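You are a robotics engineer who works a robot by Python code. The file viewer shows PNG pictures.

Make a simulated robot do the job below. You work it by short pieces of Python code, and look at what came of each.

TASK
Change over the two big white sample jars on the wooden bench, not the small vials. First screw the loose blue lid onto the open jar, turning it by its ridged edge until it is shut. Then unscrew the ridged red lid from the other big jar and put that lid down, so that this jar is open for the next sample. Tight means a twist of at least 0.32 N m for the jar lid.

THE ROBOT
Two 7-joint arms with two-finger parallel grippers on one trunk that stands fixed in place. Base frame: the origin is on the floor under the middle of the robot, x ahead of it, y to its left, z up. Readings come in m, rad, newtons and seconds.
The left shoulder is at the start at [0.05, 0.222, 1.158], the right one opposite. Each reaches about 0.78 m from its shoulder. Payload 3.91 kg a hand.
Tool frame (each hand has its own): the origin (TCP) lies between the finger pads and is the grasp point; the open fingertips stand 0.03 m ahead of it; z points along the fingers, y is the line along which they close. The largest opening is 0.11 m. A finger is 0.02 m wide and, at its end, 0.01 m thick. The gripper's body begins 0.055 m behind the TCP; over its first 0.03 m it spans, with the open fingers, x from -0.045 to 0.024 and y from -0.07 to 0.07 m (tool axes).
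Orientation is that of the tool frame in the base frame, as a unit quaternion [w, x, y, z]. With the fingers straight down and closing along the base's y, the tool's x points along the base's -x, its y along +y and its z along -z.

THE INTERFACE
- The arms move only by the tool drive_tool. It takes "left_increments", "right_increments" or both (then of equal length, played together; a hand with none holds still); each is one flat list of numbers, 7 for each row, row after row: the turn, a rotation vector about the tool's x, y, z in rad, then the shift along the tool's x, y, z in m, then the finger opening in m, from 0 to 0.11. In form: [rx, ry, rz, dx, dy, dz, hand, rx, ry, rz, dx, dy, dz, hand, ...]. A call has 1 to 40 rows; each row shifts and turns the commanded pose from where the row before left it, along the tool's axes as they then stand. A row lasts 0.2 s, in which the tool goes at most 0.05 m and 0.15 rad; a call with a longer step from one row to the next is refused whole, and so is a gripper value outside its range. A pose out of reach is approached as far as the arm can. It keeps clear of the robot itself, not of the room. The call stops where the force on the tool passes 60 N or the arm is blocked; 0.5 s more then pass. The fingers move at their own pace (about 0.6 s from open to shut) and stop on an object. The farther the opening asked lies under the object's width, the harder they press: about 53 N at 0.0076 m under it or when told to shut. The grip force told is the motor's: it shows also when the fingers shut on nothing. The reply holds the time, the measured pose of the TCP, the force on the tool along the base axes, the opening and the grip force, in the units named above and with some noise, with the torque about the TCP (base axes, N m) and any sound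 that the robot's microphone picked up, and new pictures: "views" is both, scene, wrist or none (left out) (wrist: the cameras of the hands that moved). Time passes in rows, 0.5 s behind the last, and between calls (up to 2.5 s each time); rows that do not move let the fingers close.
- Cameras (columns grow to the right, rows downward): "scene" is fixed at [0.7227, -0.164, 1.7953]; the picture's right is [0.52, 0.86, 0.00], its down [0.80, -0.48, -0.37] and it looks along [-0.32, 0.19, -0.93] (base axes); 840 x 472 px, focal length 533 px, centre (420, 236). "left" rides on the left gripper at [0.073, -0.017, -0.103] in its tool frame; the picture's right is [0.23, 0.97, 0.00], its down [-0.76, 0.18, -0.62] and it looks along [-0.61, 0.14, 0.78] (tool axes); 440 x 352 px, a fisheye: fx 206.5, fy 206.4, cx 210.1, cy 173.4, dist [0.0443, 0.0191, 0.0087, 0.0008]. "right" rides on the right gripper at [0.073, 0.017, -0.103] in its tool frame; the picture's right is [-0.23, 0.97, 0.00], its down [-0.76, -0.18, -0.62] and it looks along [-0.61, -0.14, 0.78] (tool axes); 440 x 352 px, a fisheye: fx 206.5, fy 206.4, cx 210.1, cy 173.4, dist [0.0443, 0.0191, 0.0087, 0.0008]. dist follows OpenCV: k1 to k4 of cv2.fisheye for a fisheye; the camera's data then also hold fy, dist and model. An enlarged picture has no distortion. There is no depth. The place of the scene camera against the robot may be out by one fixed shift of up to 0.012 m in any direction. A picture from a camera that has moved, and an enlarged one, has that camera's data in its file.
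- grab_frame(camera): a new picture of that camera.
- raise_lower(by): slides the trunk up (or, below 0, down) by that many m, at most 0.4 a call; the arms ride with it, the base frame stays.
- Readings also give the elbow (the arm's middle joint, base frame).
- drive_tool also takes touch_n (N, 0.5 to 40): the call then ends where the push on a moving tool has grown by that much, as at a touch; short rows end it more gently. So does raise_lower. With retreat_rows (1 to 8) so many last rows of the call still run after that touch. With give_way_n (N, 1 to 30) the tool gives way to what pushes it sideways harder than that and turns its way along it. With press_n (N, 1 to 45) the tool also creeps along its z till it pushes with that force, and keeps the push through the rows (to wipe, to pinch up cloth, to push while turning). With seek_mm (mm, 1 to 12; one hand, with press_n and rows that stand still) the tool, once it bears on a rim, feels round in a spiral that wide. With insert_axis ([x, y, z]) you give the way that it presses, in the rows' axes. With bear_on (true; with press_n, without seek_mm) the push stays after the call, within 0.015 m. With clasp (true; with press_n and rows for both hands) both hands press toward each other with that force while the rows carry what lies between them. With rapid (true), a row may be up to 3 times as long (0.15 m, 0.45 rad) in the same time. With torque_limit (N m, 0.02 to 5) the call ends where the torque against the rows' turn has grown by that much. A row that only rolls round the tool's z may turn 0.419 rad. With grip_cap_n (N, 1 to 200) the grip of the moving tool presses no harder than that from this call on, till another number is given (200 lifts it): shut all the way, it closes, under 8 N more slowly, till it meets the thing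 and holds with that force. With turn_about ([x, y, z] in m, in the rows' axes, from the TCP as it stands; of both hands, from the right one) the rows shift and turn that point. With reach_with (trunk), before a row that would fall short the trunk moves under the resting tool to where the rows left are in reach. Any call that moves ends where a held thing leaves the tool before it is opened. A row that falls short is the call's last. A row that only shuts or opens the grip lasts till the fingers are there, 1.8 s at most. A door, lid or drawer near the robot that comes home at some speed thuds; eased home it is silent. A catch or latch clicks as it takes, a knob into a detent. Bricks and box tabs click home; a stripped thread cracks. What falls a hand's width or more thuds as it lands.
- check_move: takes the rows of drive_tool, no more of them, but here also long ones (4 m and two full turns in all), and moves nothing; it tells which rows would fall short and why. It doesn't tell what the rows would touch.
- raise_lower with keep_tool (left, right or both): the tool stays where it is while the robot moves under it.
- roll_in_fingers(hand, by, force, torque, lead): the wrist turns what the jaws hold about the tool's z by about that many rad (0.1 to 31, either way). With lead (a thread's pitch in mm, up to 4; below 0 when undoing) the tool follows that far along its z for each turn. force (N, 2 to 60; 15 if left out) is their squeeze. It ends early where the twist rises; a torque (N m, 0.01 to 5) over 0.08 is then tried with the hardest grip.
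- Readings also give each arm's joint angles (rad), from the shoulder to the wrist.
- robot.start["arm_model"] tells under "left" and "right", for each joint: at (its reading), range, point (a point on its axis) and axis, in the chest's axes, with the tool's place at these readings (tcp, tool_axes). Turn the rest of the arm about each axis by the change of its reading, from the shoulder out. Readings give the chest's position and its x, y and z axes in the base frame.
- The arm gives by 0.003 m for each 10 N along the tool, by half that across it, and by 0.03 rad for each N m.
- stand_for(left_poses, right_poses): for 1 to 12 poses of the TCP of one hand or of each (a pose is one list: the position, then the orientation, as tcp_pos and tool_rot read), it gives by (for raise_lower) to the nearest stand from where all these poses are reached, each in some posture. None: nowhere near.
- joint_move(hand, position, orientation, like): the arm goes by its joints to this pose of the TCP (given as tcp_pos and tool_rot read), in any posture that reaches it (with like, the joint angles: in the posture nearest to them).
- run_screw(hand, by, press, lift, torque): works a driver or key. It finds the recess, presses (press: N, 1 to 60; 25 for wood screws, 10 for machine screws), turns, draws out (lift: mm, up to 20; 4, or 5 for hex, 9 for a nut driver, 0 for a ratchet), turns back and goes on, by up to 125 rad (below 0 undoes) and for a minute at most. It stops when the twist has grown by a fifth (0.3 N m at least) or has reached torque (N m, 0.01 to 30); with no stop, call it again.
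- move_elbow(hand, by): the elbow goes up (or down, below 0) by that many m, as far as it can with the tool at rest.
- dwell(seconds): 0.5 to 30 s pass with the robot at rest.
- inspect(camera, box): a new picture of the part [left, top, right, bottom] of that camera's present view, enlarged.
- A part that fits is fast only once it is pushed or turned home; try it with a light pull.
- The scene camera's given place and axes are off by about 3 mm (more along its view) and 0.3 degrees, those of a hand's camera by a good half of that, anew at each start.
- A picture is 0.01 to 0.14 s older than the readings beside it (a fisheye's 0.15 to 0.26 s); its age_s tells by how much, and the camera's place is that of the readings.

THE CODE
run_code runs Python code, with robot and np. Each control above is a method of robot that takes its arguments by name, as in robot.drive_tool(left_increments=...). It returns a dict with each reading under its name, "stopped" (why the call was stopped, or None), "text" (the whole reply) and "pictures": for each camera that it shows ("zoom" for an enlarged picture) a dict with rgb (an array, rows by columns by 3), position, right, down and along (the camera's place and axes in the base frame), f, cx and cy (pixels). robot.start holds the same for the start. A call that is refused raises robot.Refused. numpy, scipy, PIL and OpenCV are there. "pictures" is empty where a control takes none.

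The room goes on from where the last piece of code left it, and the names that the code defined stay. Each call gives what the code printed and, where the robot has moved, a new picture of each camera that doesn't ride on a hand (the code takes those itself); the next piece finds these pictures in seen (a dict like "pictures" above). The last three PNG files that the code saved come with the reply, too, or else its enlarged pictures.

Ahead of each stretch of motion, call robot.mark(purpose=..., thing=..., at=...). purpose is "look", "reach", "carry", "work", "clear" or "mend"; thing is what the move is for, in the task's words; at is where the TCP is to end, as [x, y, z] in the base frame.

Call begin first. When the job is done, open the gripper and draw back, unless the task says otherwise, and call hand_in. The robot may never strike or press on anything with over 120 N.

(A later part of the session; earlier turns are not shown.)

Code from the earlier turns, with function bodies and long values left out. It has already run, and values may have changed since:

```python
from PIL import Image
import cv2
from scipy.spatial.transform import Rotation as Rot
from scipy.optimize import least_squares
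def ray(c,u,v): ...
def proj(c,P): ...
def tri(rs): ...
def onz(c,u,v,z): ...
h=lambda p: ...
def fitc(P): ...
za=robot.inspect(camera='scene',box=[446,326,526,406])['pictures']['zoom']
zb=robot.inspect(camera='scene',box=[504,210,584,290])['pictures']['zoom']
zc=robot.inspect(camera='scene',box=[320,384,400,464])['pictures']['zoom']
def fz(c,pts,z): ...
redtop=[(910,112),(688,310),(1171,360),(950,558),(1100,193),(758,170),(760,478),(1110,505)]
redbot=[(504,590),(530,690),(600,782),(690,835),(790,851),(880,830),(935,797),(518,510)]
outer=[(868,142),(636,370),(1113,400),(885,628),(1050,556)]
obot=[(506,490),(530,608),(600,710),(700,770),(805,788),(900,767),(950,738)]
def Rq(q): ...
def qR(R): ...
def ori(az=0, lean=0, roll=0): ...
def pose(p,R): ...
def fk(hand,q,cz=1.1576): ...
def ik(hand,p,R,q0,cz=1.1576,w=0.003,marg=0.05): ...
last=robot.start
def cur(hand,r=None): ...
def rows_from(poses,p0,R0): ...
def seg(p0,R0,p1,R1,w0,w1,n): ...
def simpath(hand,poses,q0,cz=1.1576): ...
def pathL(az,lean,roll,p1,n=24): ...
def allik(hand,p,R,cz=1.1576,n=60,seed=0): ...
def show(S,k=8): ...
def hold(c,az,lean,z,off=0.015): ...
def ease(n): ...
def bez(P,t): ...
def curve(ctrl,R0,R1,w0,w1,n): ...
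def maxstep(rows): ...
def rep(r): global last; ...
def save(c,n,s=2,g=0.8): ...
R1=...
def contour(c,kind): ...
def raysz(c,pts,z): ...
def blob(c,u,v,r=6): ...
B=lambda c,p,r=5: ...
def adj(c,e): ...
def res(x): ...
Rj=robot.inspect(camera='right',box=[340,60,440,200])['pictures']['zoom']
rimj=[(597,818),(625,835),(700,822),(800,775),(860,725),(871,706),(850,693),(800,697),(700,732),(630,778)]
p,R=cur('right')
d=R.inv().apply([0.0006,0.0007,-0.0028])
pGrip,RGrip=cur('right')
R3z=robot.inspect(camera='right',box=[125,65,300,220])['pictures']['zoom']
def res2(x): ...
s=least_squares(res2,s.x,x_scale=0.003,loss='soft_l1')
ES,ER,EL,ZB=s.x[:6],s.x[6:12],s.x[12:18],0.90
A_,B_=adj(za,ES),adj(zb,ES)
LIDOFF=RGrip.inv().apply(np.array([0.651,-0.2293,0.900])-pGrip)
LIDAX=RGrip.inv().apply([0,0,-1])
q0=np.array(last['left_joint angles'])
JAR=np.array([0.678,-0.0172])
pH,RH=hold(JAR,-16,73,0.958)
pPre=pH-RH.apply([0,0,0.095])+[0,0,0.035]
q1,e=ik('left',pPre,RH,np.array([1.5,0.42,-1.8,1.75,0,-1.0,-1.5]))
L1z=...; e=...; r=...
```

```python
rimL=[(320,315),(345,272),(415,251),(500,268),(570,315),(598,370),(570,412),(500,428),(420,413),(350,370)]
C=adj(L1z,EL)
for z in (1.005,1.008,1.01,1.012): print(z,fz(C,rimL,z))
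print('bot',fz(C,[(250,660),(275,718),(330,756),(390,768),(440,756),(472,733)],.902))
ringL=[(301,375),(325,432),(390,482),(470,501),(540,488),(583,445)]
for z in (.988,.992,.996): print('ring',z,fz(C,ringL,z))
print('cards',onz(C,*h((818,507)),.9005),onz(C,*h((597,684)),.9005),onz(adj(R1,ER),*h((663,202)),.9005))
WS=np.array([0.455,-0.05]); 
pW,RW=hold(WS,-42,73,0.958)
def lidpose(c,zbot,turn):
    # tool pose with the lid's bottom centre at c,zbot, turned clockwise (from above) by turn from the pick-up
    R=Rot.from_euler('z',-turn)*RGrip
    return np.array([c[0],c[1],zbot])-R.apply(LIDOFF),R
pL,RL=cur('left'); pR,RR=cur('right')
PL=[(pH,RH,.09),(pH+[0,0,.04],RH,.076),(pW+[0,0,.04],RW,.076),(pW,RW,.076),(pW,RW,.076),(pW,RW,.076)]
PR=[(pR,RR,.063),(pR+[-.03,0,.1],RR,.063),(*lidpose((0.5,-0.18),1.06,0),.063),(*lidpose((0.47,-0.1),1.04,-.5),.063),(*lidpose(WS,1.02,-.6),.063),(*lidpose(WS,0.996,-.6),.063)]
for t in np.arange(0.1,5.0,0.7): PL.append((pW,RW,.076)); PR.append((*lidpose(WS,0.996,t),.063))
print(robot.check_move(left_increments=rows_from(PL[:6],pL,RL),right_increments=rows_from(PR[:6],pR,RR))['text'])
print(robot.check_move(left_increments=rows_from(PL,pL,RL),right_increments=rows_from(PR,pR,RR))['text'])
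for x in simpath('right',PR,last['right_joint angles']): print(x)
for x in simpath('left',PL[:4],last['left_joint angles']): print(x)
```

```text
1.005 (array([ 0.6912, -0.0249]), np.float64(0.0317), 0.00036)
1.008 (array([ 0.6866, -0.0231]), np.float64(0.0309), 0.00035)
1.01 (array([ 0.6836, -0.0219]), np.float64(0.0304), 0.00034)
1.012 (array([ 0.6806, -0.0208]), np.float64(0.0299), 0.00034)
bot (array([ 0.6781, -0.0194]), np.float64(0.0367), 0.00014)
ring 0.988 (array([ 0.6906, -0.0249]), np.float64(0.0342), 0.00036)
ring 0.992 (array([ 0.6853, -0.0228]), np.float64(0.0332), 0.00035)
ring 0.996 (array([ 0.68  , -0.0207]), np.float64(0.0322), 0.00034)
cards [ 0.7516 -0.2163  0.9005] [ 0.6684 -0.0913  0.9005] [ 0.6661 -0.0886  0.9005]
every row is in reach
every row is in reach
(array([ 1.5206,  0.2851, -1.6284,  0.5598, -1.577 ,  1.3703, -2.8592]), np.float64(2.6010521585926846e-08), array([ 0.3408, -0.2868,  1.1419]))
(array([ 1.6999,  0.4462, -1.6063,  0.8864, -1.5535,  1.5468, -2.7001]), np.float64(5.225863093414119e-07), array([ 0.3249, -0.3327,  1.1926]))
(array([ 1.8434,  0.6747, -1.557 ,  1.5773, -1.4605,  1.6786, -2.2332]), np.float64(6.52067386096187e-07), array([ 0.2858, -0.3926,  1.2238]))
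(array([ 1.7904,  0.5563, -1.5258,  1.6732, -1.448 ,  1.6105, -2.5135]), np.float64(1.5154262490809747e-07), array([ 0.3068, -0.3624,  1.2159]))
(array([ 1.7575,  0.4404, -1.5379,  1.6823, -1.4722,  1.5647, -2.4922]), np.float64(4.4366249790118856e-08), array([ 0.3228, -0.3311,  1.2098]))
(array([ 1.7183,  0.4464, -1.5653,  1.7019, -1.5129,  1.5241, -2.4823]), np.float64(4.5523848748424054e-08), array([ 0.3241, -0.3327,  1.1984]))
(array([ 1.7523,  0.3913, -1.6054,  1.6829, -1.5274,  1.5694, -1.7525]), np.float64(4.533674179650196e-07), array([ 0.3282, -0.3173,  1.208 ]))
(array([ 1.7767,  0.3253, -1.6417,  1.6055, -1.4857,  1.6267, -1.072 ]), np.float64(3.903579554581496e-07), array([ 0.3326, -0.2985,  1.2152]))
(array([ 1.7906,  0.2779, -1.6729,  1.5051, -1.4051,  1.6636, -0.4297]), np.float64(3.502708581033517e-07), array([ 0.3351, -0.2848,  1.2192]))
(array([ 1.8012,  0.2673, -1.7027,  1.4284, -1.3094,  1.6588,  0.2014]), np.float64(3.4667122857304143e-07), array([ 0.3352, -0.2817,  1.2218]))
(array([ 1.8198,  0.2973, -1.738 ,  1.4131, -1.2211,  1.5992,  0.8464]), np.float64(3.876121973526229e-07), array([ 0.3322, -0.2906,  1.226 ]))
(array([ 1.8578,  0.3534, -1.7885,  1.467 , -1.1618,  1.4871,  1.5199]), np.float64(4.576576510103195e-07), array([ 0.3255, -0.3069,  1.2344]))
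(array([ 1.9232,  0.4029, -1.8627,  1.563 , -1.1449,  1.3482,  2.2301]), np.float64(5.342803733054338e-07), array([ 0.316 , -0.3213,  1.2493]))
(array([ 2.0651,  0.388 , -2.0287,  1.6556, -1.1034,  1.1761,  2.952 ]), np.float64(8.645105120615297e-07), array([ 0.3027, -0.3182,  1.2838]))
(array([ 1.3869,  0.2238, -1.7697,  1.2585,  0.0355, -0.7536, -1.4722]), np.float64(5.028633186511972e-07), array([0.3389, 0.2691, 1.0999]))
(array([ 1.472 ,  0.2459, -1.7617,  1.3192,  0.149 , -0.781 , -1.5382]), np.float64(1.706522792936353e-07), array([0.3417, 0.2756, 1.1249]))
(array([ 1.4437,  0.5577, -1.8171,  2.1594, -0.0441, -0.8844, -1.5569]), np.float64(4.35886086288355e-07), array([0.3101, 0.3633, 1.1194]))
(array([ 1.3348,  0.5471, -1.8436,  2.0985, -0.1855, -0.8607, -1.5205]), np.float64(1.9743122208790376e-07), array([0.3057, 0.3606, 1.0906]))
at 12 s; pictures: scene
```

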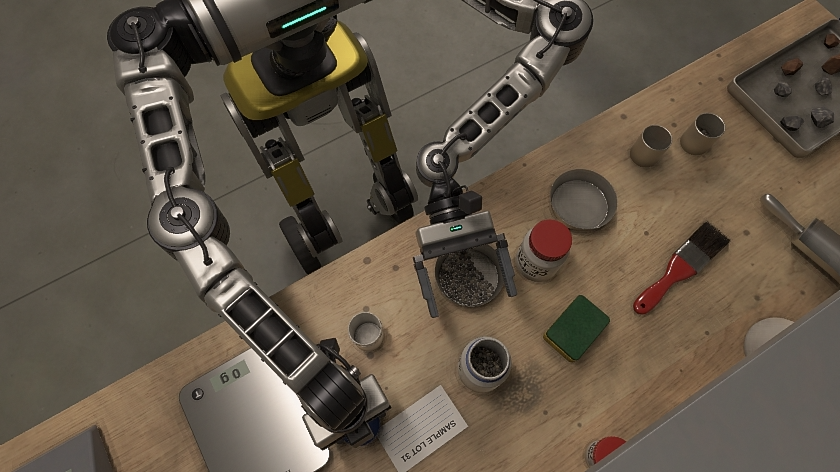

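```python
Sh=robot.inspect(camera='scene',box=[400,165,530,280])['pictures']['zoom']
Lh=robot.inspect(camera='left',box=[300,70,440,210])['pictures']['zoom']
def draw(c,E,hand,n,extra=()):
    p,R=cur(hand); sy=1 if hand=='right' else -1
    x=(255*(c['rgb']/255.)**0.5).astype(np.uint8); x=cv2.resize(x,None,fx=2,fy=2,interpolation=cv2.INTER_CUBIC)
    C=adj(c,E)
    def pt(v): u=proj(C,p+R.apply(v))[0]*2+.5; return int(u[0]),int(u[1])
    cam=np.array([0.073,0.017*sy,-0.103]); rt=np.array([-0.23*sy,0.97,0]); dn=np.array([-0.76,-0.18*sy,-0.62]); al=np.array([-0.61,-0.14*sy,0.78])
    V={(i,j,k):cam+rt*0.0125*i+dn*0.0125*j+al*(0.0 if k>0 else -0.025) for i in(-1,1) for j in (-1,1) for k in (-1,1)}
    for a in V:
        for b in V:
            if sum(u!=v for u,v in zip(a,b))==1: cv2.line(x,pt(V[a]),pt(V[b]),(0,255,0),1)
    V={(i,j,k):np.array([0.024*i,0.055*j,-0.055 if k>0 else -0.1]) for i in(-1,1) for j in (-1,1) for k in (-1,1)}
    for a in V:
        for b in V:
            if sum(u!=v for u,v in zip(a,b))==1: cv2.line(x,pt(V[a]),pt(V[b]),(255,0,0),1)
    Image.fromarray(x).save(n+'.png')
draw(Sh,ES,'left','a'); draw(Lh,EL,'right','b')
p,R=cur('left')
for u in ((65,458),(67,582),(790,614),(738,706)):
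    o,d=ray(adj(L1z,EL),*h(u)); o=R.inv().apply(o-p); d=R.inv().apply(d); print(o+d*(0.03-o[2])/d[2])
```

```text
[ 0.0103 -0.0551  0.03  ]
[-0.0101 -0.055   0.03  ]
[0.0105 0.0572 0.03  ]
[-0.0083  0.0567  0.03  ]
at 12 s; pictures: a.png, b.png
```

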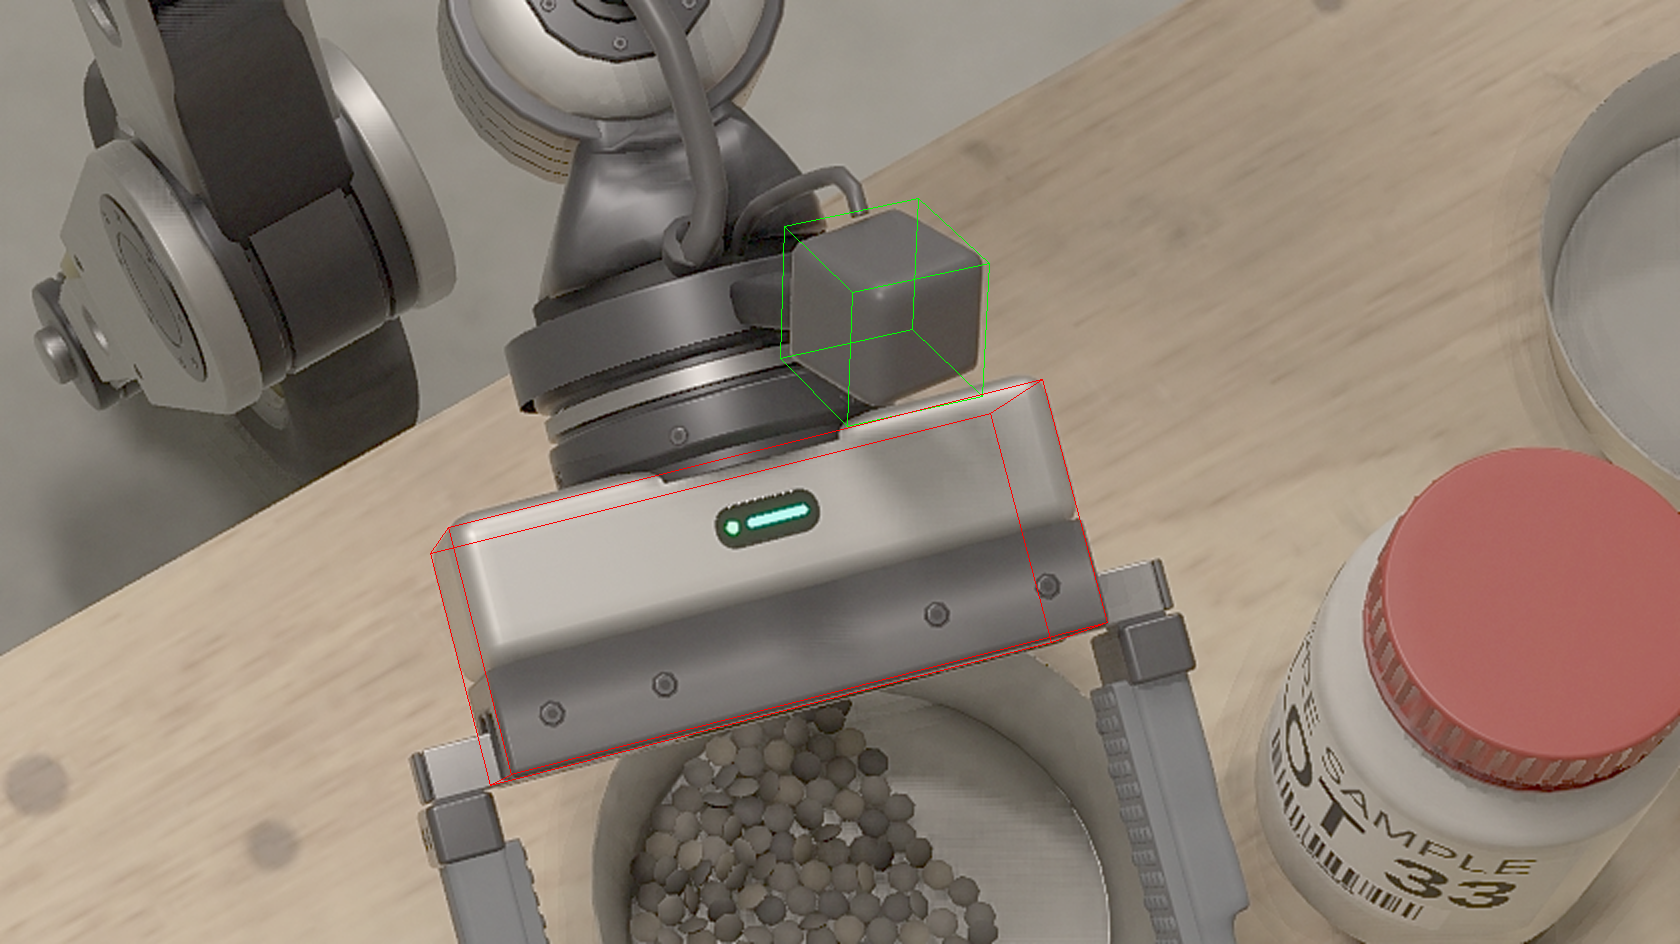

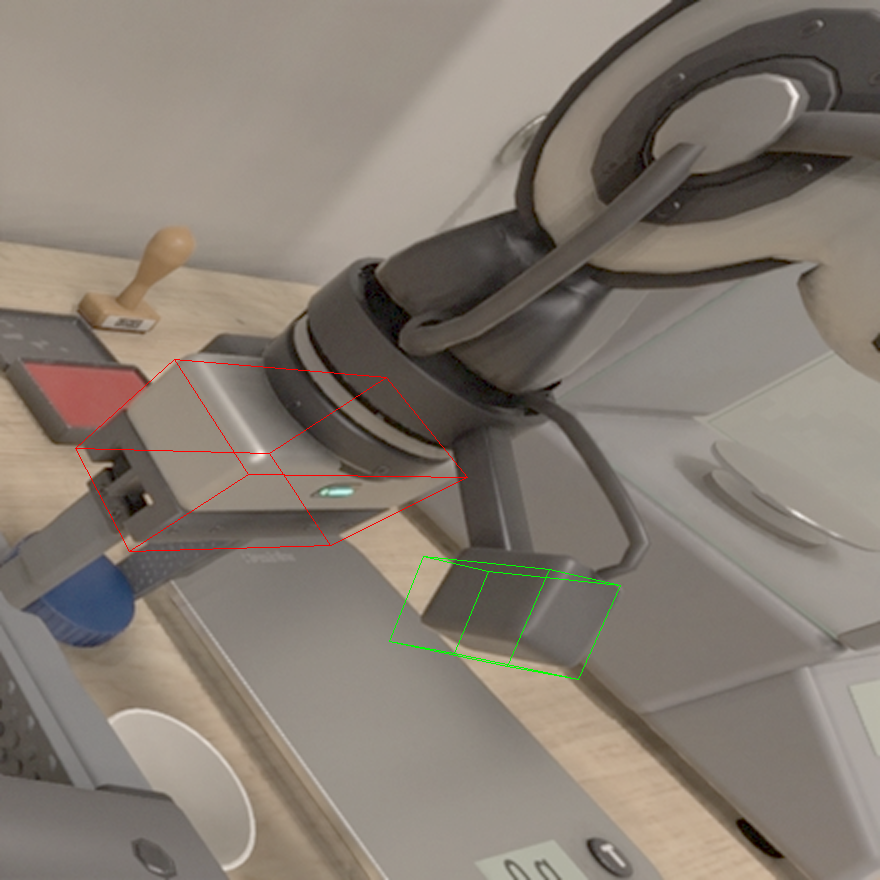

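```python
from scipy.spatial import cKDTree
def boxpts(c,A,hs,st=0.004):
    g=[np.linspace(-x,x,max(2,int(2*x/st)+1)) for x in hs]; G=np.stack(np.meshgrid(*g),-1).reshape(-1,3)
    G=G[(np.abs(np.abs(G)-hs)<1e-9).any(1)]; return np.array(c)+G@np.array(A)
def cyl(r,z0,z1):
    a=np.linspace(0,6.283,48); return np.array([(r*np.cos(t),r*np.sin(t),z) for t in a for z in np.linspace(z0,z1,8)])
def handpts(hand,w):
    sy=1 if hand=='right' else -1; I=np.eye(3)
    cam=np.array([0.073,0.017*sy,-0.103]); A=np.array([[-0.23*sy,0.97,0],[-0.76,-0.18*sy,-0.62],[-0.61,-0.14*sy,0.78]])
    P=[boxpts(cam-A[2]*0.0125,A,np.array([.0125]*3)),boxpts((0,0,-0.0775),I,np.array([.024,.055,.0225])),boxpts((-0.0345,0,-0.078),I,np.array([.0105,.017,.02])),cyl(0.037,-0.135,-0.1),cyl(0.045,-0.23,-0.15)]
    for sg in (-1,1):
        P+=[boxpts((0,sg*(w/2+.0055),0.02),I,np.array([.01,.0055,.01])),boxpts((0,sg*(w/2+.0075),-0.03),I,np.array([.011,.0075,.04]))]
    return np.vstack(P)
def circ(c,r,z0,z1): return cyl(r,z0,z1)+[c[0],c[1],0]
OBS={'dish':circ((0.537,0.051),.06,.90,.931),'vial':circ((0.535,-0.148),.027,.9,.957),'red':circ((0.5745,0.170),.038,.9,1.014),'pan':circ((0.526,0.298),.06,.9,.931)}
def gaps(hand,p,R,w):
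    P=R.apply(handpts(hand,w))+p; T=cKDTree(P)
    return {k:round(float(T.query(v)[0].min()),3) for k,v in OBS.items()},round(float(P[:,2].min()-.9),3)
for lean,z in ((73,.958),(75,.957),(77,.957)):
    pW,RW=hold(WS,-42,lean,z); T=cKDTree(RW.apply(handpts('left',.076))+pW)
    print(lean,z,gaps('left',*hold(JAR,-16,lean,z),.095),gaps('left',pW,RW,.076))
    out=[]
    for t in np.arange(-.7,5.1,.3):
        p,R=lidpose(WS,0.998,t); out.append(T.query(R.apply(handpts('right',.064))+p)[0].min())
    print('  ',np.round(out,3))
```

```text
73 0.958 ({'dish': 0.009, 'vial': 0.079, 'red': 0.064, 'pan': 0.176}, 0.036) ({'dish': 0.025, 'vial': 0.083, 'red': 0.151, 'pan': 0.203}, 0.036)
   [0.016 0.017 0.019 0.02  0.022 0.022 0.021 0.021 0.018 0.016 0.017 0.016 0.019 0.022 0.023 0.027 0.024 0.022 0.02  0.017]
75 0.957 ({'dish': 0.005, 'vial': 0.078, 'red': 0.064, 'pan': 0.173}, 0.032) ({'dish': 0.024, 'vial': 0.083, 'red': 0.151, 'pan': 0.202}, 0.032)
   [0.018 0.018 0.023 0.022 0.024 0.026 0.023 0.023 0.02  0.017 0.018 0.018 0.021 0.024 0.025 0.028 0.026 0.024 0.023 0.019]
77 0.957 ({'dish': 0.003, 'vial': 0.077, 'red': 0.064, 'pan': 0.171}, 0.03) ({'dish': 0.024, 'vial': 0.083, 'red': 0.151, 'pan': 0.201}, 0.03)
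   [0.019 0.02  0.024 0.023 0.025 0.027 0.024 0.024 0.022 0.019 0.02  0.019 0.022 0.025 0.027 0.029 0.027 0.026 0.024 0.02 ]
at 12 s; pictures: none, as the robot has not moved
```

```python
JAR=np.array([0.679,-0.0182])
pH,RH=hold(JAR,-12,73,0.958)
pL,RL=cur('left')
ps=curve([pL,pH-RH.apply([0,0,0.05])+[0,0,0.008],pH],RL,RH,0.11,0.097,8)
print([gaps('left',*x)[0]['dish'] for x in ps])
robot.mark(purpose='reach',thing='open jar',at=[float(x) for x in pH])
r=robot.drive_tool(left_increments=rows_from(ps,pL,RL)); rep(r); print(pH)
L2z=robot.inspect(camera='left',box=[110,40,320,230])['pictures']['zoom']; save(L2z,'L2z')
```

```text
[0.063, 0.055, 0.044, 0.033, 0.023, 0.015, 0.011, 0.009]
clock: 14.0
left_tcp_pos: [0.6653, -0.0144, 0.9623]
left_tool_rot: [0.064, 0.8, -0.085, 0.591]
left_contact_force: [0.3, 0.3, 1.0]
left_ft_torque: [0.0, -0.02, 0.01]
left_width: 0.097
left_grip_force: 0.1
left_joint angles: [1.377, 0.187, -1.756, 1.232, 0.051, -0.827, -1.471]
left_elbow: [0.3382, 0.2571, 1.0973]
right_tcp_pos: [0.6471, -0.2293, 0.9314]
right_tool_rot: [0.064, 0.001, 0.998, -0.003]
right_contact_force: [-0.5, -0.5, 2.9]
right_ft_torque: [-0.07, 0.09, -0.02]
right_width: 0.0632
right_grip_force: 53.0
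right_joint angles: [1.522, 0.279, -1.628, 0.552, -1.576, 1.374, -2.862]
right_elbow: [0.3408, -0.287, 1.1464]
left joints allow a turn about the tool's z of: [2.269, -4.014]
trunk travel left (down, up): [-0.4, 0.082]
chest position: [-0.0004, 0.0006, 1.1573]
chest axes: [[1.0, 0.0, 0.0004], [0.0, 1.0, -0.0001], [-0.0004, 0.0001, 1.0]]
[ 0.665  -0.0152  0.9624]
at 14 s; pictures: scene, L2z.png
```

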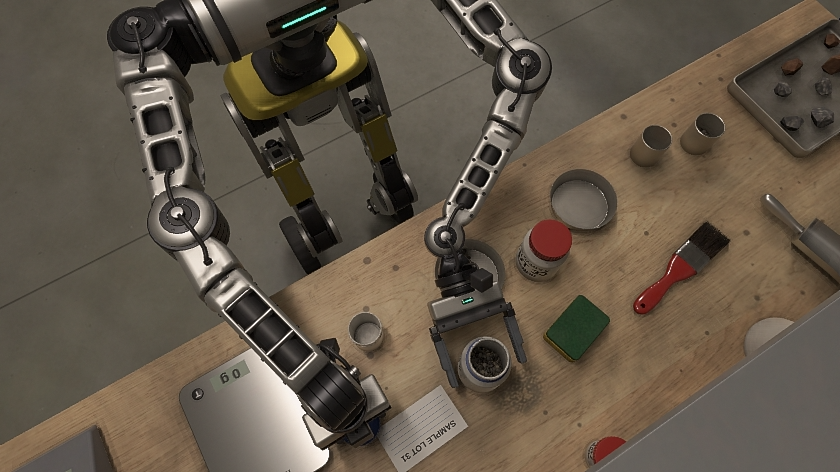

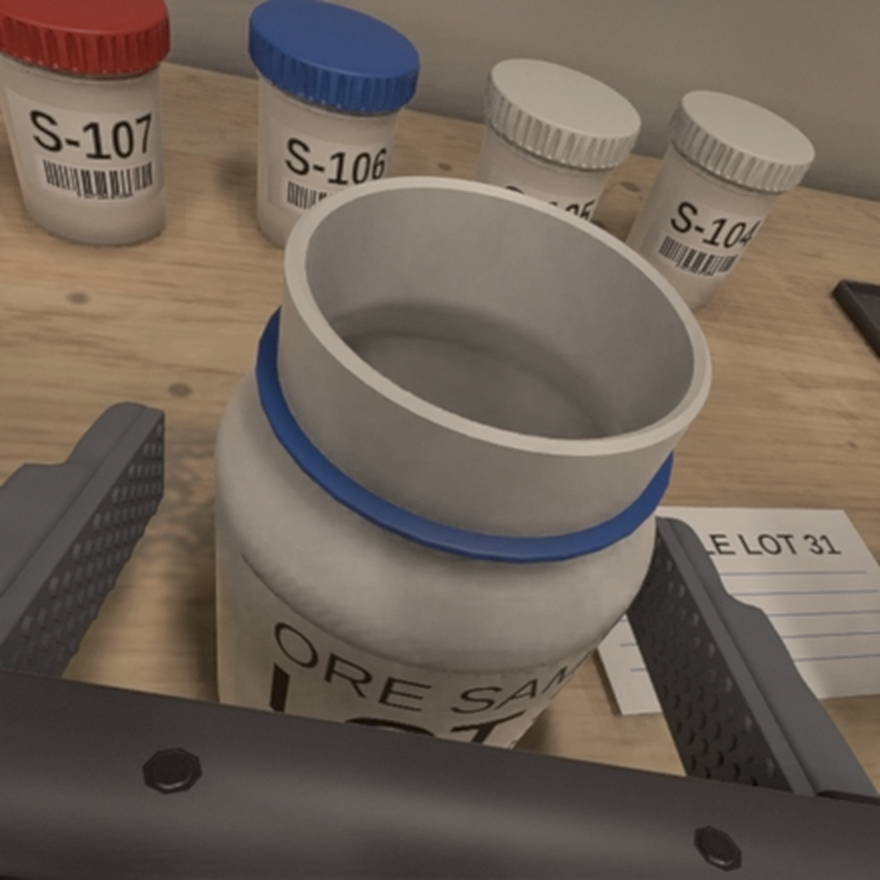

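```python
rim2=[(285,262),(305,212),(360,184),(420,177),(520,193),(620,240),(690,305),(711,365),(690,418),(630,448),(560,453),(470,438),(380,395),(310,332)]
for z in (1.008,1.01,1.012,1.014): print(z,fz(adj(L2z,EL),rim2,z))
p,R=cur('left'); d=R.inv().apply([-0.0002,-0.001,0])
r=robot.drive_tool(left_increments=[0,0,0,*map(float,d),0.083, 0,0,0,0,0,0,0.0, 0,0,0,0,0,0,0.0]); rep(r)
pJ,RJ=cur('left')
L3z=robot.inspect(camera='left',box=[110,40,320,230])['pictures']['zoom']; save(L3z,'L3z')
S3=robot.inspect(camera='scene',box=[446,326,526,406])['pictures']['zoom']; save(S3,'S3')
```

```text
1.008 (array([ 0.6849, -0.0233]), np.float64(0.0326), 0.00045)
1.01 (array([ 0.6816, -0.0218]), np.float64(0.0314), 0.00043)
1.012 (array([ 0.6782, -0.0203]), np.float64(0.0302), 0.00042)
1.014 (array([ 0.6748, -0.0189]), np.float64(0.029), 0.0004)
clock: 15.2
left_tcp_pos: [0.6649, -0.0158, 0.9639]
left_tool_rot: [0.063, 0.8, -0.083, 0.591]
left_contact_force: [0.1, 0.0, 0.4]
left_mean force: [-0.2, 0.02, 0.07]
left_ft_torque: [0.02, -0.01, 0.01]
left_width: 0.0744
left_grip_force: 50.4
left_joint angles: [1.375, 0.178, -1.754, 1.223, 0.049, -0.834, -1.471]
left_elbow: [0.3383, 0.2542, 1.0986]
right_tcp_pos: [0.6471, -0.2293, 0.9314]
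right_tool_rot: [0.064, 0.001, 0.998, -0.003]
right_contact_force: [-0.9, -0.8, 3.4]
right_mean force: [-0.54, 0.29, 3.56]
right_ft_torque: [-0.06, 0.03, 0.0]
right_width: 0.0632
right_grip_force: 53.0
right_joint angles: [1.522, 0.279, -1.628, 0.552, -1.576, 1.374, -2.862]
right_elbow: [0.3408, -0.287, 1.1464]
left joints allow a turn about the tool's z of: [2.269, -4.014]
trunk travel left (down, up): [-0.4, 0.082]
chest position: [-0.0004, 0.0006, 1.1573]
chest axes: [[1.0, 0.0, 0.0003], [0.0, 1.0, -0.0001], [-0.0003, 0.0001, 1.0]]
at 15 s; pictures: scene, L3z.png, S3.png
```

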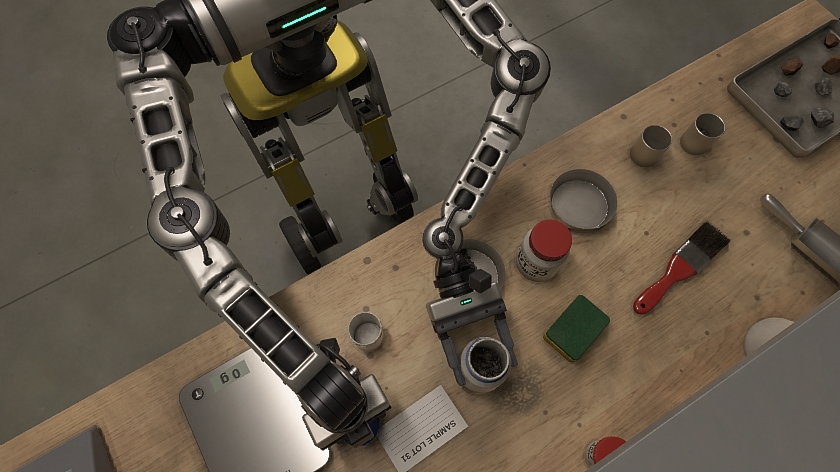

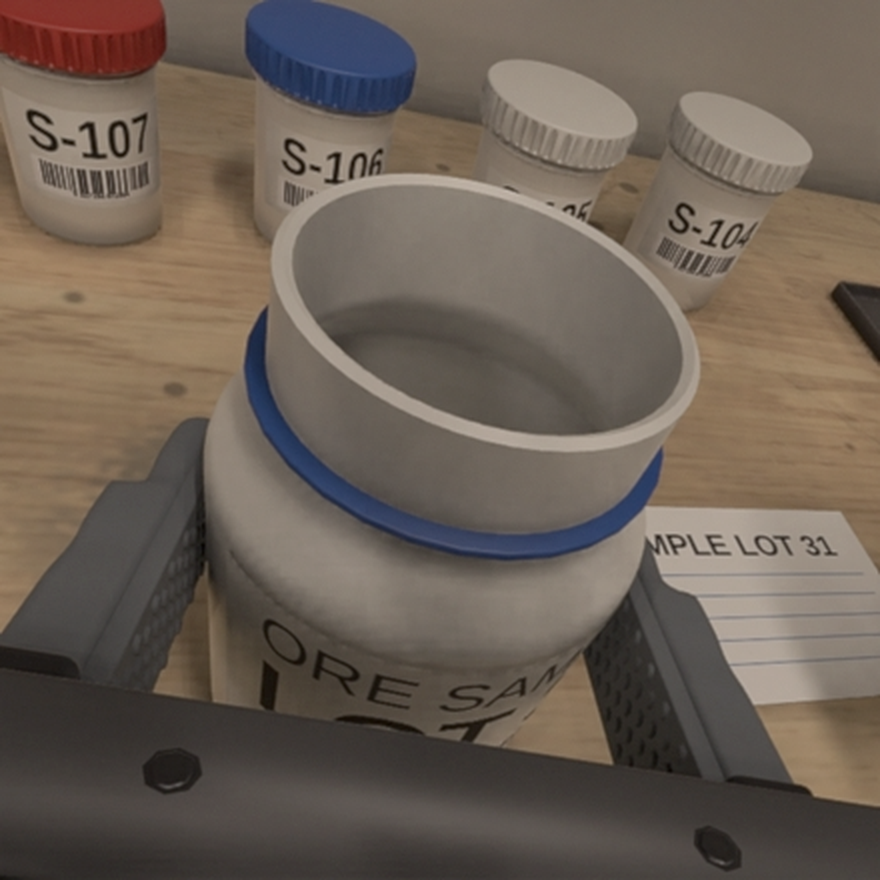

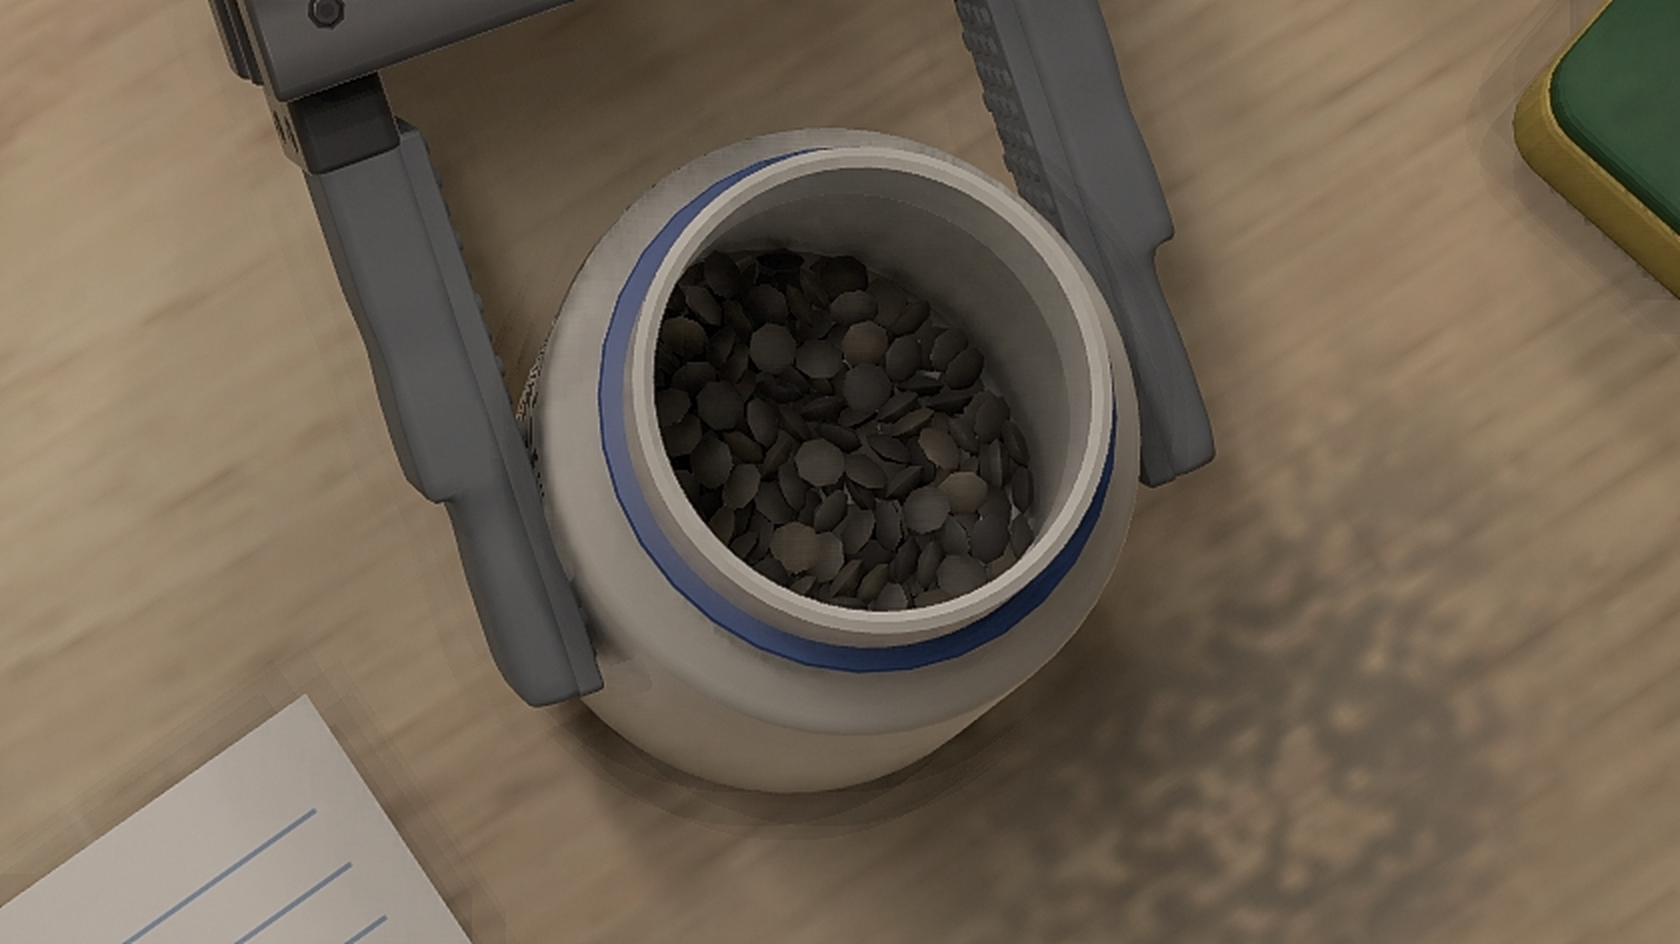

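```python
C=adj(S3,ES)
t1,t2=onz(C,*h((603,685)),0.9648),onz(C,*h((1143,485)),0.9648)
print('tips',(t1+t2)/2,np.linalg.norm(t1-t2),pJ+RJ.apply([0.01,0,0.03]))
out3=[(866,147),(632,375),(1110,404),(882,633),(1047,560)]
print(fz(C,out3,1.012))
JOFF=RJ.inv().apply(np.array([0.679,-0.0185,0.900])-pJ); print(JOFF)
def jarpose(c,zbot,yaw):
    R=Rot.from_euler('z',yaw,degrees=True)*RJ
    return np.array([c[0],c[1],zbot])-R.apply(JOFF),R
n=20; PL=[];PR=[]
J0=np.array([0.679,-0.0185,0.9]); J1=np.array([WS[0],WS[1],0.903])
K0=np.array([0.651,-0.2293,0.9]); K1=np.array([WS[0],WS[1]-0.012,1.04])
for t in ease(n):
    c=bez([J0,J0+[0,0,.075],(0.6,-0.04,0.945),(0.48,-0.05,0.94),J1+[0,0,.07],J1],t)
    PL.append((*jarpose(c,c[2],-30*(3*t*t-2*t**3)),0.0))
    k=bez([K0,K0+[-.015,0,.13],(0.58,-0.23,1.06),(0.5,-0.22,1.08),(0.46,-0.17,1.07),K1],t)
    PR.append((*lidpose(k,k[2],-0.6*t*t),0.0))
jar=circ((0,0),.038,0,.112); lidp=circ((0,0),.032,0,.016)
for a,b in zip(PL,PR):
    A=np.vstack([a[1].apply(handpts('left',.075))+a[0],jar+a[0]+a[1].apply(JOFF)]); Bp=np.vstack([b[1].apply(handpts('right',.064))+b[0],lidp+b[0]+b[1].apply(LIDOFF)])
    T=cKDTree(A); U=cKDTree(Bp)
    print(a[0]+a[1].apply(JOFF),b[0]+b[1].apply(LIDOFF),'hands',round(T.query(Bp)[0].min(),3),{k:round(float(min(T.query(v)[0].min(),U.query(v)[0].min())),3) for k,v in OBS.items()})
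pL,RL=cur('left'); pR,RR=cur('right')
rl,rr=rows_from(PL,pL,RL),rows_from(PR,pR,RR); print(maxstep(rl),maxstep(rr))
print(robot.check_move(left_increments=rl,right_increments=rr)['text'])
```

```text
tips [ 0.6965 -0.0232  0.9648] 0.07474052439662784 [ 0.6958 -0.0223  0.9647]
(array([ 0.6784, -0.0185]), np.float64(0.0292), 9e-05)
[-0.0569 -0.0005  0.0325]
[ 0.6784 -0.0187  0.9099] [ 0.6485 -0.2293  0.9178] hands 0.107 {'dish': 0.02, 'vial': 0.071, 'red': 0.073, 'pan': 0.19}
[ 0.6759 -0.0193  0.92  ] [ 0.6446 -0.2293  0.9377] hands 0.109 {'dish': 0.029, 'vial': 0.074, 'red': 0.073, 'pan': 0.193}
[ 0.6707 -0.0205  0.9293] [ 0.6388 -0.2292  0.9584] hands 0.111 {'dish': 0.037, 'vial': 0.072, 'red': 0.073, 'pan': 0.195}
[ 0.6623 -0.0224  0.937 ] [ 0.6308 -0.229   0.9786] hands 0.109 {'dish': 0.044, 'vial': 0.07, 'red': 0.074, 'pan': 0.197}
[ 0.6503 -0.0249  0.9427] [ 0.6206 -0.2285  0.9974] hands 0.106 {'dish': 0.04, 'vial': 0.07, 'red': 0.076, 'pan': 0.199}
[ 0.6348 -0.0279  0.9465] [ 0.6082 -0.2274  1.0143] hands 0.104 {'dish': 0.032, 'vial': 0.073, 'red': 0.079, 'pan': 0.199}
[ 0.6161 -0.0312  0.9487] [ 0.5937 -0.2256  1.0289] hands 0.102 {'dish': 0.024, 'vial': 0.075, 'red': 0.084, 'pan': 0.2}
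[ 0.595  -0.0346  0.9497] [ 0.5777 -0.2227  1.0409] hands 0.098 {'dish': 0.02, 'vial': 0.063, 'red': 0.09, 'pan': 0.2}
[ 0.5726 -0.0379  0.9499] [ 0.5607 -0.2183  1.0504] hands 0.093 {'dish': 0.019, 'vial': 0.051, 'red': 0.098, 'pan': 0.202}
[ 0.5501 -0.041   0.9498] [ 0.5433 -0.2121  1.0575] hands 0.088 {'dish': 0.019, 'vial': 0.043, 'red': 0.106, 'pan': 0.204}
[ 0.5286 -0.0436  0.9494] [ 0.5264 -0.2039  1.0622] hands 0.078 {'dish': 0.018, 'vial': 0.04, 'red': 0.116, 'pan': 0.207}
[ 0.5093 -0.0457  0.9488] [ 0.5105 -0.1935  1.0648] hands 0.066 {'dish': 0.018, 'vial': 0.041, 'red': 0.125, 'pan': 0.21}
[ 0.4927 -0.0474  0.9477] [ 0.4963 -0.1808  1.0653] hands 0.052 {'dish': 0.019, 'vial': 0.044, 'red': 0.133, 'pan': 0.212}
[ 0.4794 -0.0485  0.9456] [ 0.4842 -0.166   1.0642] hands 0.037 {'dish': 0.022, 'vial': 0.049, 'red': 0.14, 'pan': 0.213}
[ 0.4695 -0.0492  0.9421] [ 0.4744 -0.1494  1.0616] hands 0.021 {'dish': 0.025, 'vial': 0.054, 'red': 0.144, 'pan': 0.214}
[ 0.4627 -0.0497  0.9369] [ 0.4669 -0.1313  1.0579] hands 0.012 {'dish': 0.028, 'vial': 0.057, 'red': 0.148, 'pan': 0.213}
[ 0.4585 -0.0499  0.93  ] [ 0.4615 -0.1127  1.0535] hands 0.012 {'dish': 0.03, 'vial': 0.06, 'red': 0.15, 'pan': 0.211}
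[ 0.4562 -0.05    0.9215] [ 0.458  -0.0942  1.0488] hands 0.015 {'dish': 0.031, 'vial': 0.061, 'red': 0.15, 'pan': 0.208}
[ 0.4552 -0.05    0.9122] [ 0.456  -0.077   1.0441] hands 0.02 {'dish': 0.032, 'vial': 0.062, 'red': 0.151, 'pan': 0.206}
[ 0.455 -0.05   0.903] [ 0.455 -0.062  1.04 ] hands 0.025 {'dish': 0.029, 'vial': 0.062, 'red': 0.151, 'pan': 0.204}
(np.float64(0.049), np.float64(0.022)) (np.float64(0.051), np.float64(0.022))
every row is in reach
at 15 s; pictures: scene
```

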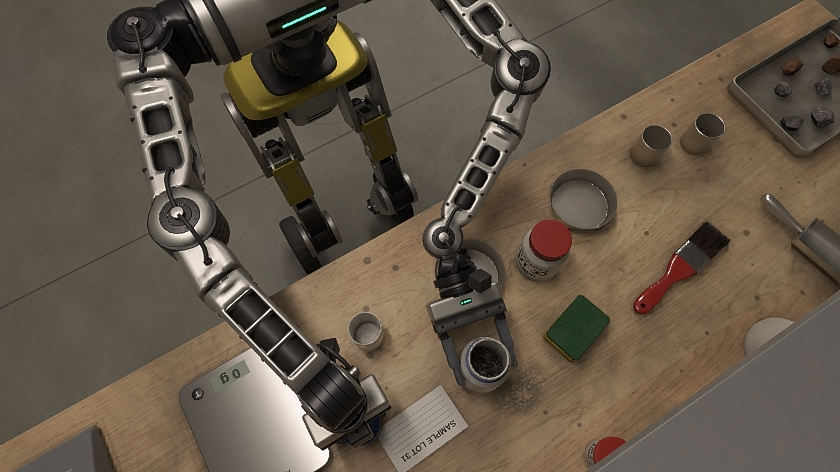

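```python
JOFF=RJ.inv().apply(np.array([0.678,-0.0185,0.900])-pJ); print(JOFF)
n=22; PL=[];PR=[]
J0=np.array([0.678,-0.0185,0.9]); J1=np.array([WS[0],WS[1],0.903])
K1=np.array([WS[0],WS[1]-0.010,1.045])
tt=np.arange(1,n+1)/n
for t in 0.25*tt+0.75*(3*tt**2-2*tt**3):
    c=bez([J0,J0+[0,0,.075],(0.6,-0.04,0.945),(0.48,-0.05,0.94),J1+[0,0,.07],J1],t)
    PL.append((*jarpose(c,c[2],-30*(3*t*t-2*t**3)),0.0))
    k=bez([K0,K0+[-.015,0,.13],(0.58,-0.23,1.07),(0.5,-0.22,1.10),(0.46,-0.17,1.10),K1],t)
    PR.append((*lidpose(k,k[2],-0.6*t*t),0.0))
g=[]
for a,b in zip(PL,PR):
    A=np.vstack([a[1].apply(handpts('left',.075))+a[0],jar+a[0]+a[1].apply(JOFF)]); Bp=np.vstack([b[1].apply(handpts('right',.064))+b[0],lidp+b[0]+b[1].apply(LIDOFF)])
    g.append(cKDTree(A).query(Bp)[0].min())
print(min(g))
rl,rr=rows_from(PL,pL,RL),rows_from(PR,pR,RR)
ck=robot.check_move(left_increments=rl,right_increments=rr); print(ck['text'])
if 'every row' in ck['text'] and min(g)>0.02:
    robot.mark(purpose='carry',thing='open jar and blue lid',at=[float(x) for x in PL[-1][0]])
    r=robot.drive_tool(left_increments=rl,right_increments=rr); rep(r)
    print(PL[-1][0],qR(PL[-1][1]),PR[-1][0],qR(PR[-1][1]))
    L4z=robot.inspect(camera='left',box=[110,0,330,220])['pictures']['zoom']; save(L4z,'L4z')
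    R4z=robot.inspect(camera='right',box=[125,45,300,220])['pictures']['zoom']; save(R4z,'R4z',2,0.7)
```

```text
[-0.0572 -0.0002  0.0315]
0.026168181971414853
every row is in reach
clock: 20.1
left_tcp_pos: [0.4456, -0.042, 0.9652]
left_tool_rot: [0.213, 0.75, -0.288, 0.556]
left_contact_force: [0.5, 0.0, -0.7]
left_ft_torque: [0.01, 0.01, -0.02]
left_width: 0.0744
left_grip_force: 50.4
left_joint angles: [1.347, 0.536, -1.854, 2.089, -0.187, -0.866, -1.506]
left_elbow: [0.309, 0.3569, 1.0963]
right_tcp_pos: [0.4506, -0.0615, 1.0789]
right_tool_rot: [0.061, -0.295, 0.953, 0.018]
right_contact_force: [0.6, 0.0, 0.5]
right_ft_torque: [-0.05, 0.0, -0.04]
right_width: 0.0632
right_grip_force: 53.3
right_joint angles: [1.81, 0.463, -1.525, 1.67, -1.417, 1.595, -2.52]
right_elbow: [0.3183, -0.3371, 1.2234]
left joints allow a turn about the tool's z of: [2.443, -4.014]
right joints allow a turn about the tool's z of: [5.934, -0.349]
trunk travel left (down, up): [-0.4, 0.082]
chest position: [-0.0001, -0.0005, 1.1593]
chest axes: [[1.0, 0.0, 0.0], [0.0, 1.0, 0.0001], [0.0, -0.0001, 1.0]]
[ 0.445  -0.0411  0.9669] [0.21380052409169578, 0.751206473251986, -0.28720711946279953, 0.5545180258317225] [ 0.4517 -0.0623  1.0765] [0.062024715669128275, -0.2949130939223571, 0.9533738586878585, 0.01604640925347423]
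at 20 s; pictures: scene, L4z.png, R4z.png
```

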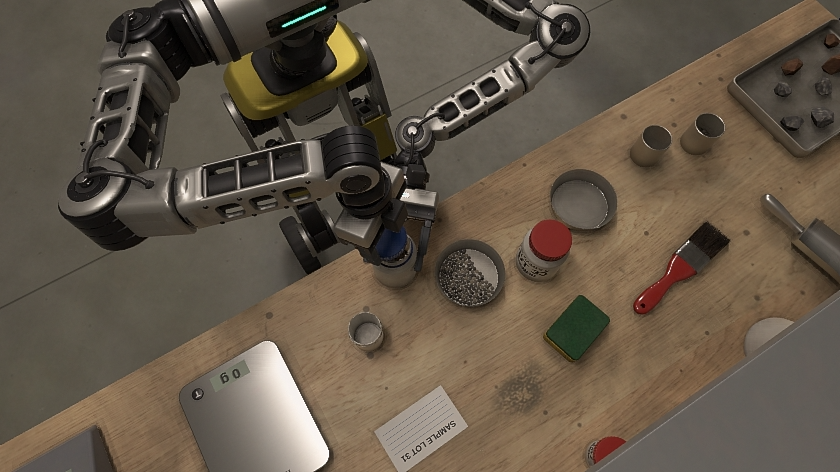

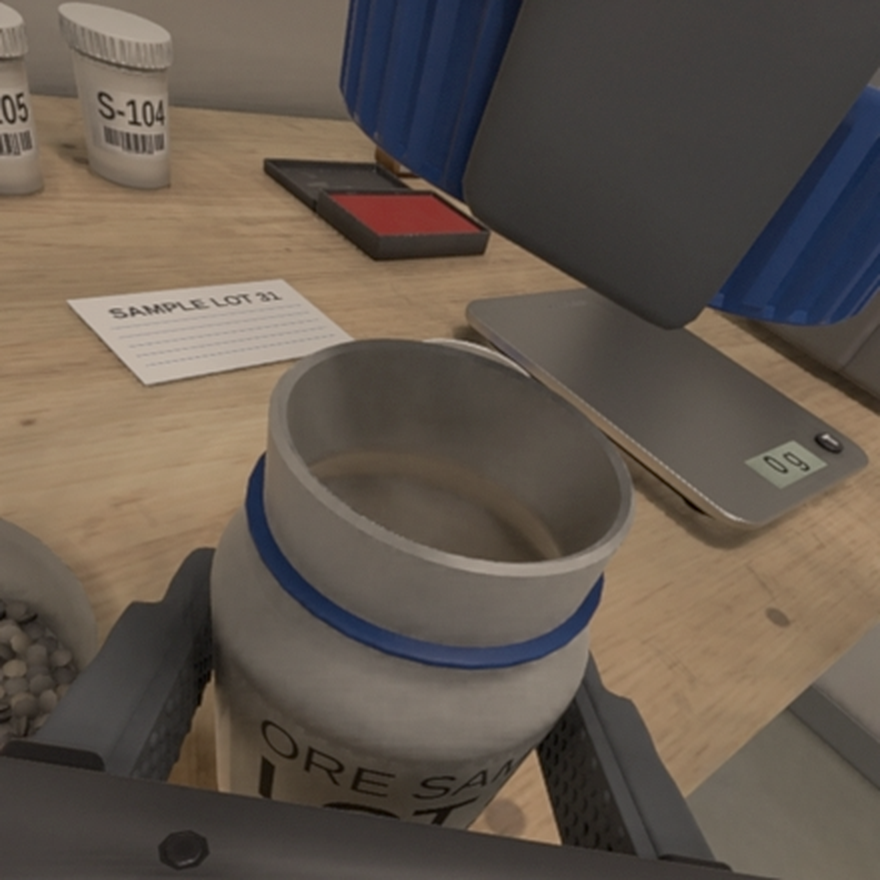

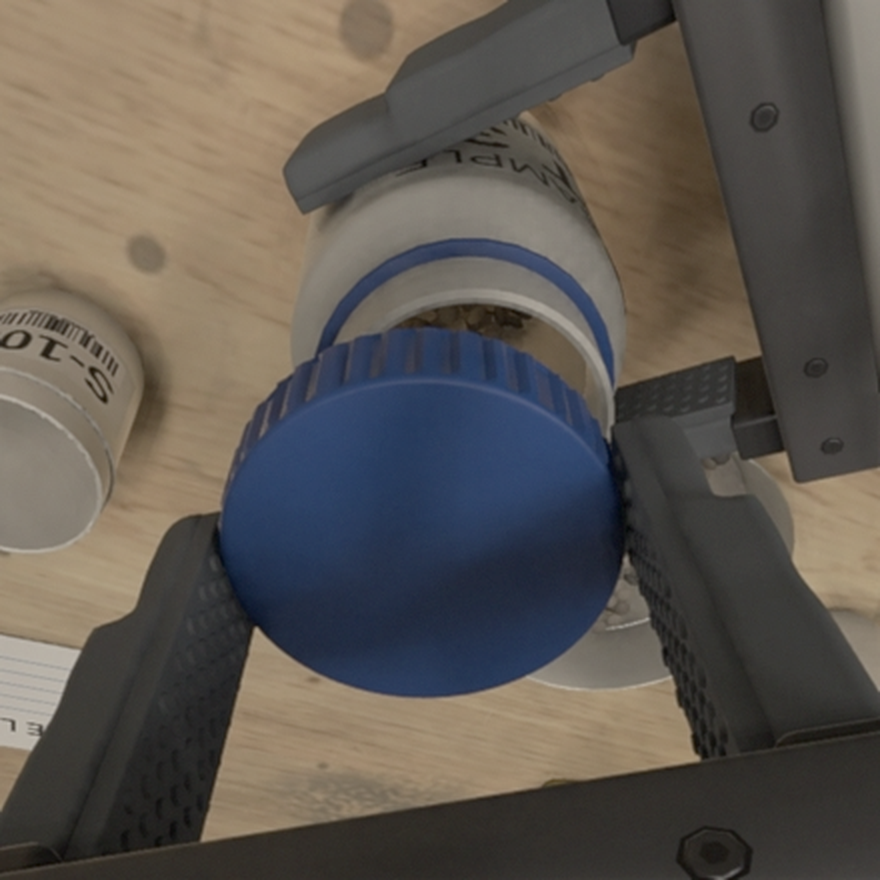

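```python
pR4,RR4=cur('right')
p,R=cur('left'); d=R.inv().apply([0,0,-0.0012])
robot.mark(purpose='carry',thing='open jar',at=[float(p[0]),float(p[1]),0.9635])
r=robot.drive_tool(left_increments=[0,0,0,*map(float,d),0.0]*3,touch_n=3); rep(r)
pJ2,RJ2=cur('left'); print('jar',pJ2+RJ2.apply(JOFF),'axis',RJ2.apply(RJ.inv().apply([0,0,1])))
pR,RR=cur('right'); print('lid',pR+RR.apply(LIDOFF),RR.apply(LIDAX))
R5z=robot.inspect(camera='right',box=[125,65,300,220])['pictures']['zoom']
# lid in hand: compare outlines at the grip and now
c3=contour(R3z,'blue'); c5=contour(R5z,'blue')
print(c3[:,0].min(),c3[:,0].max(),c3[:,1].max(),c5[:,0].min(),c5[:,0].max(),c5[:,1].max())
x=(0.5*R3z['rgb']+0.5*R5z['rgb']).astype(np.uint8); save({'rgb':x},'blend',2,0.6)
def overlay(c,E,circles,n,g=0.6):
    x=(255*(c['rgb']/255.)**g).astype(np.uint8); x=cv2.resize(x,None,fx=2,fy=2,interpolation=cv2.INTER_CUBIC); C=adj(c,E)
    for cen,r,col in circles:
        a=np.linspace(0,6.283,60); P=np.c_[cen[0]+r*np.cos(a),cen[1]+r*np.sin(a),cen[2]+0*a]
        for u in proj(C,P)*2+.5: cv2.circle(x,(int(u[0]),int(u[1])),1,col,-1)
    Image.fromarray(x).save(n+'.png')
jc=pJ2+RJ2.apply(JOFF); lc=pR+RR.apply(LIDOFF)
cs=[(jc+[0,0,.112],.0293,(255,0,0)),(jc+[0,0,.096],.032,(255,255,0)),(lc,.032,(0,255,0)),(lc+[0,0,.015],.0317,(0,255,0))]
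overlay(R5z,ER,cs,'o1')
S5=robot.inspect(camera='scene',box=[355,215,435,295])['pictures']['zoom']; overlay(S5,ES,cs,'o2')
```

```text
clock: 20.9
left_tcp_pos: [0.4462, -0.0423, 0.962]
left_tool_rot: [0.212, 0.75, -0.287, 0.556]
left_contact_force: [-1.0, 0.7, 1.9]
left_ft_torque: [0.03, 0.04, 0.0]
left_width: 0.0744
left_grip_force: 50.6
left_joint angles: [1.34, 0.534, -1.855, 2.086, -0.194, -0.862, -1.504]
left_elbow: [0.3106, 0.3568, 1.0919]
right_tcp_pos: [0.4503, -0.0618, 1.0794]
right_tool_rot: [0.061, -0.295, 0.953, 0.018]
right_contact_force: [-0.2, -0.4, -0.9]
right_ft_torque: [0.01, 0.0, 0.0]
right_width: 0.0632
right_grip_force: 53.5
right_joint angles: [1.81, 0.464, -1.525, 1.67, -1.417, 1.597, -2.52]
right_elbow: [0.32, -0.3396, 1.2241]
left joints allow a turn about the tool's z of: [2.443, -4.014]
trunk travel left (down, up): [-0.4, 0.082]
chest position: [-0.0001, -0.0003, 1.1594]
chest axes: [[1.0, 0.0, 0.0], [0.0, 1.0, -0.0001], [0.0, 0.0001, 1.0]]
jar [ 0.4565 -0.0511  0.8981] axis [-0.0045 -0.0011  1.    ]
lid [ 0.4535 -0.0594  1.0479] [-0.0031  0.0031 -1.    ]
98.0 315.0 321.0 96.0 321.0 321.0
at 21 s; pictures: scene, blend.png, o1.png, o2.png
```

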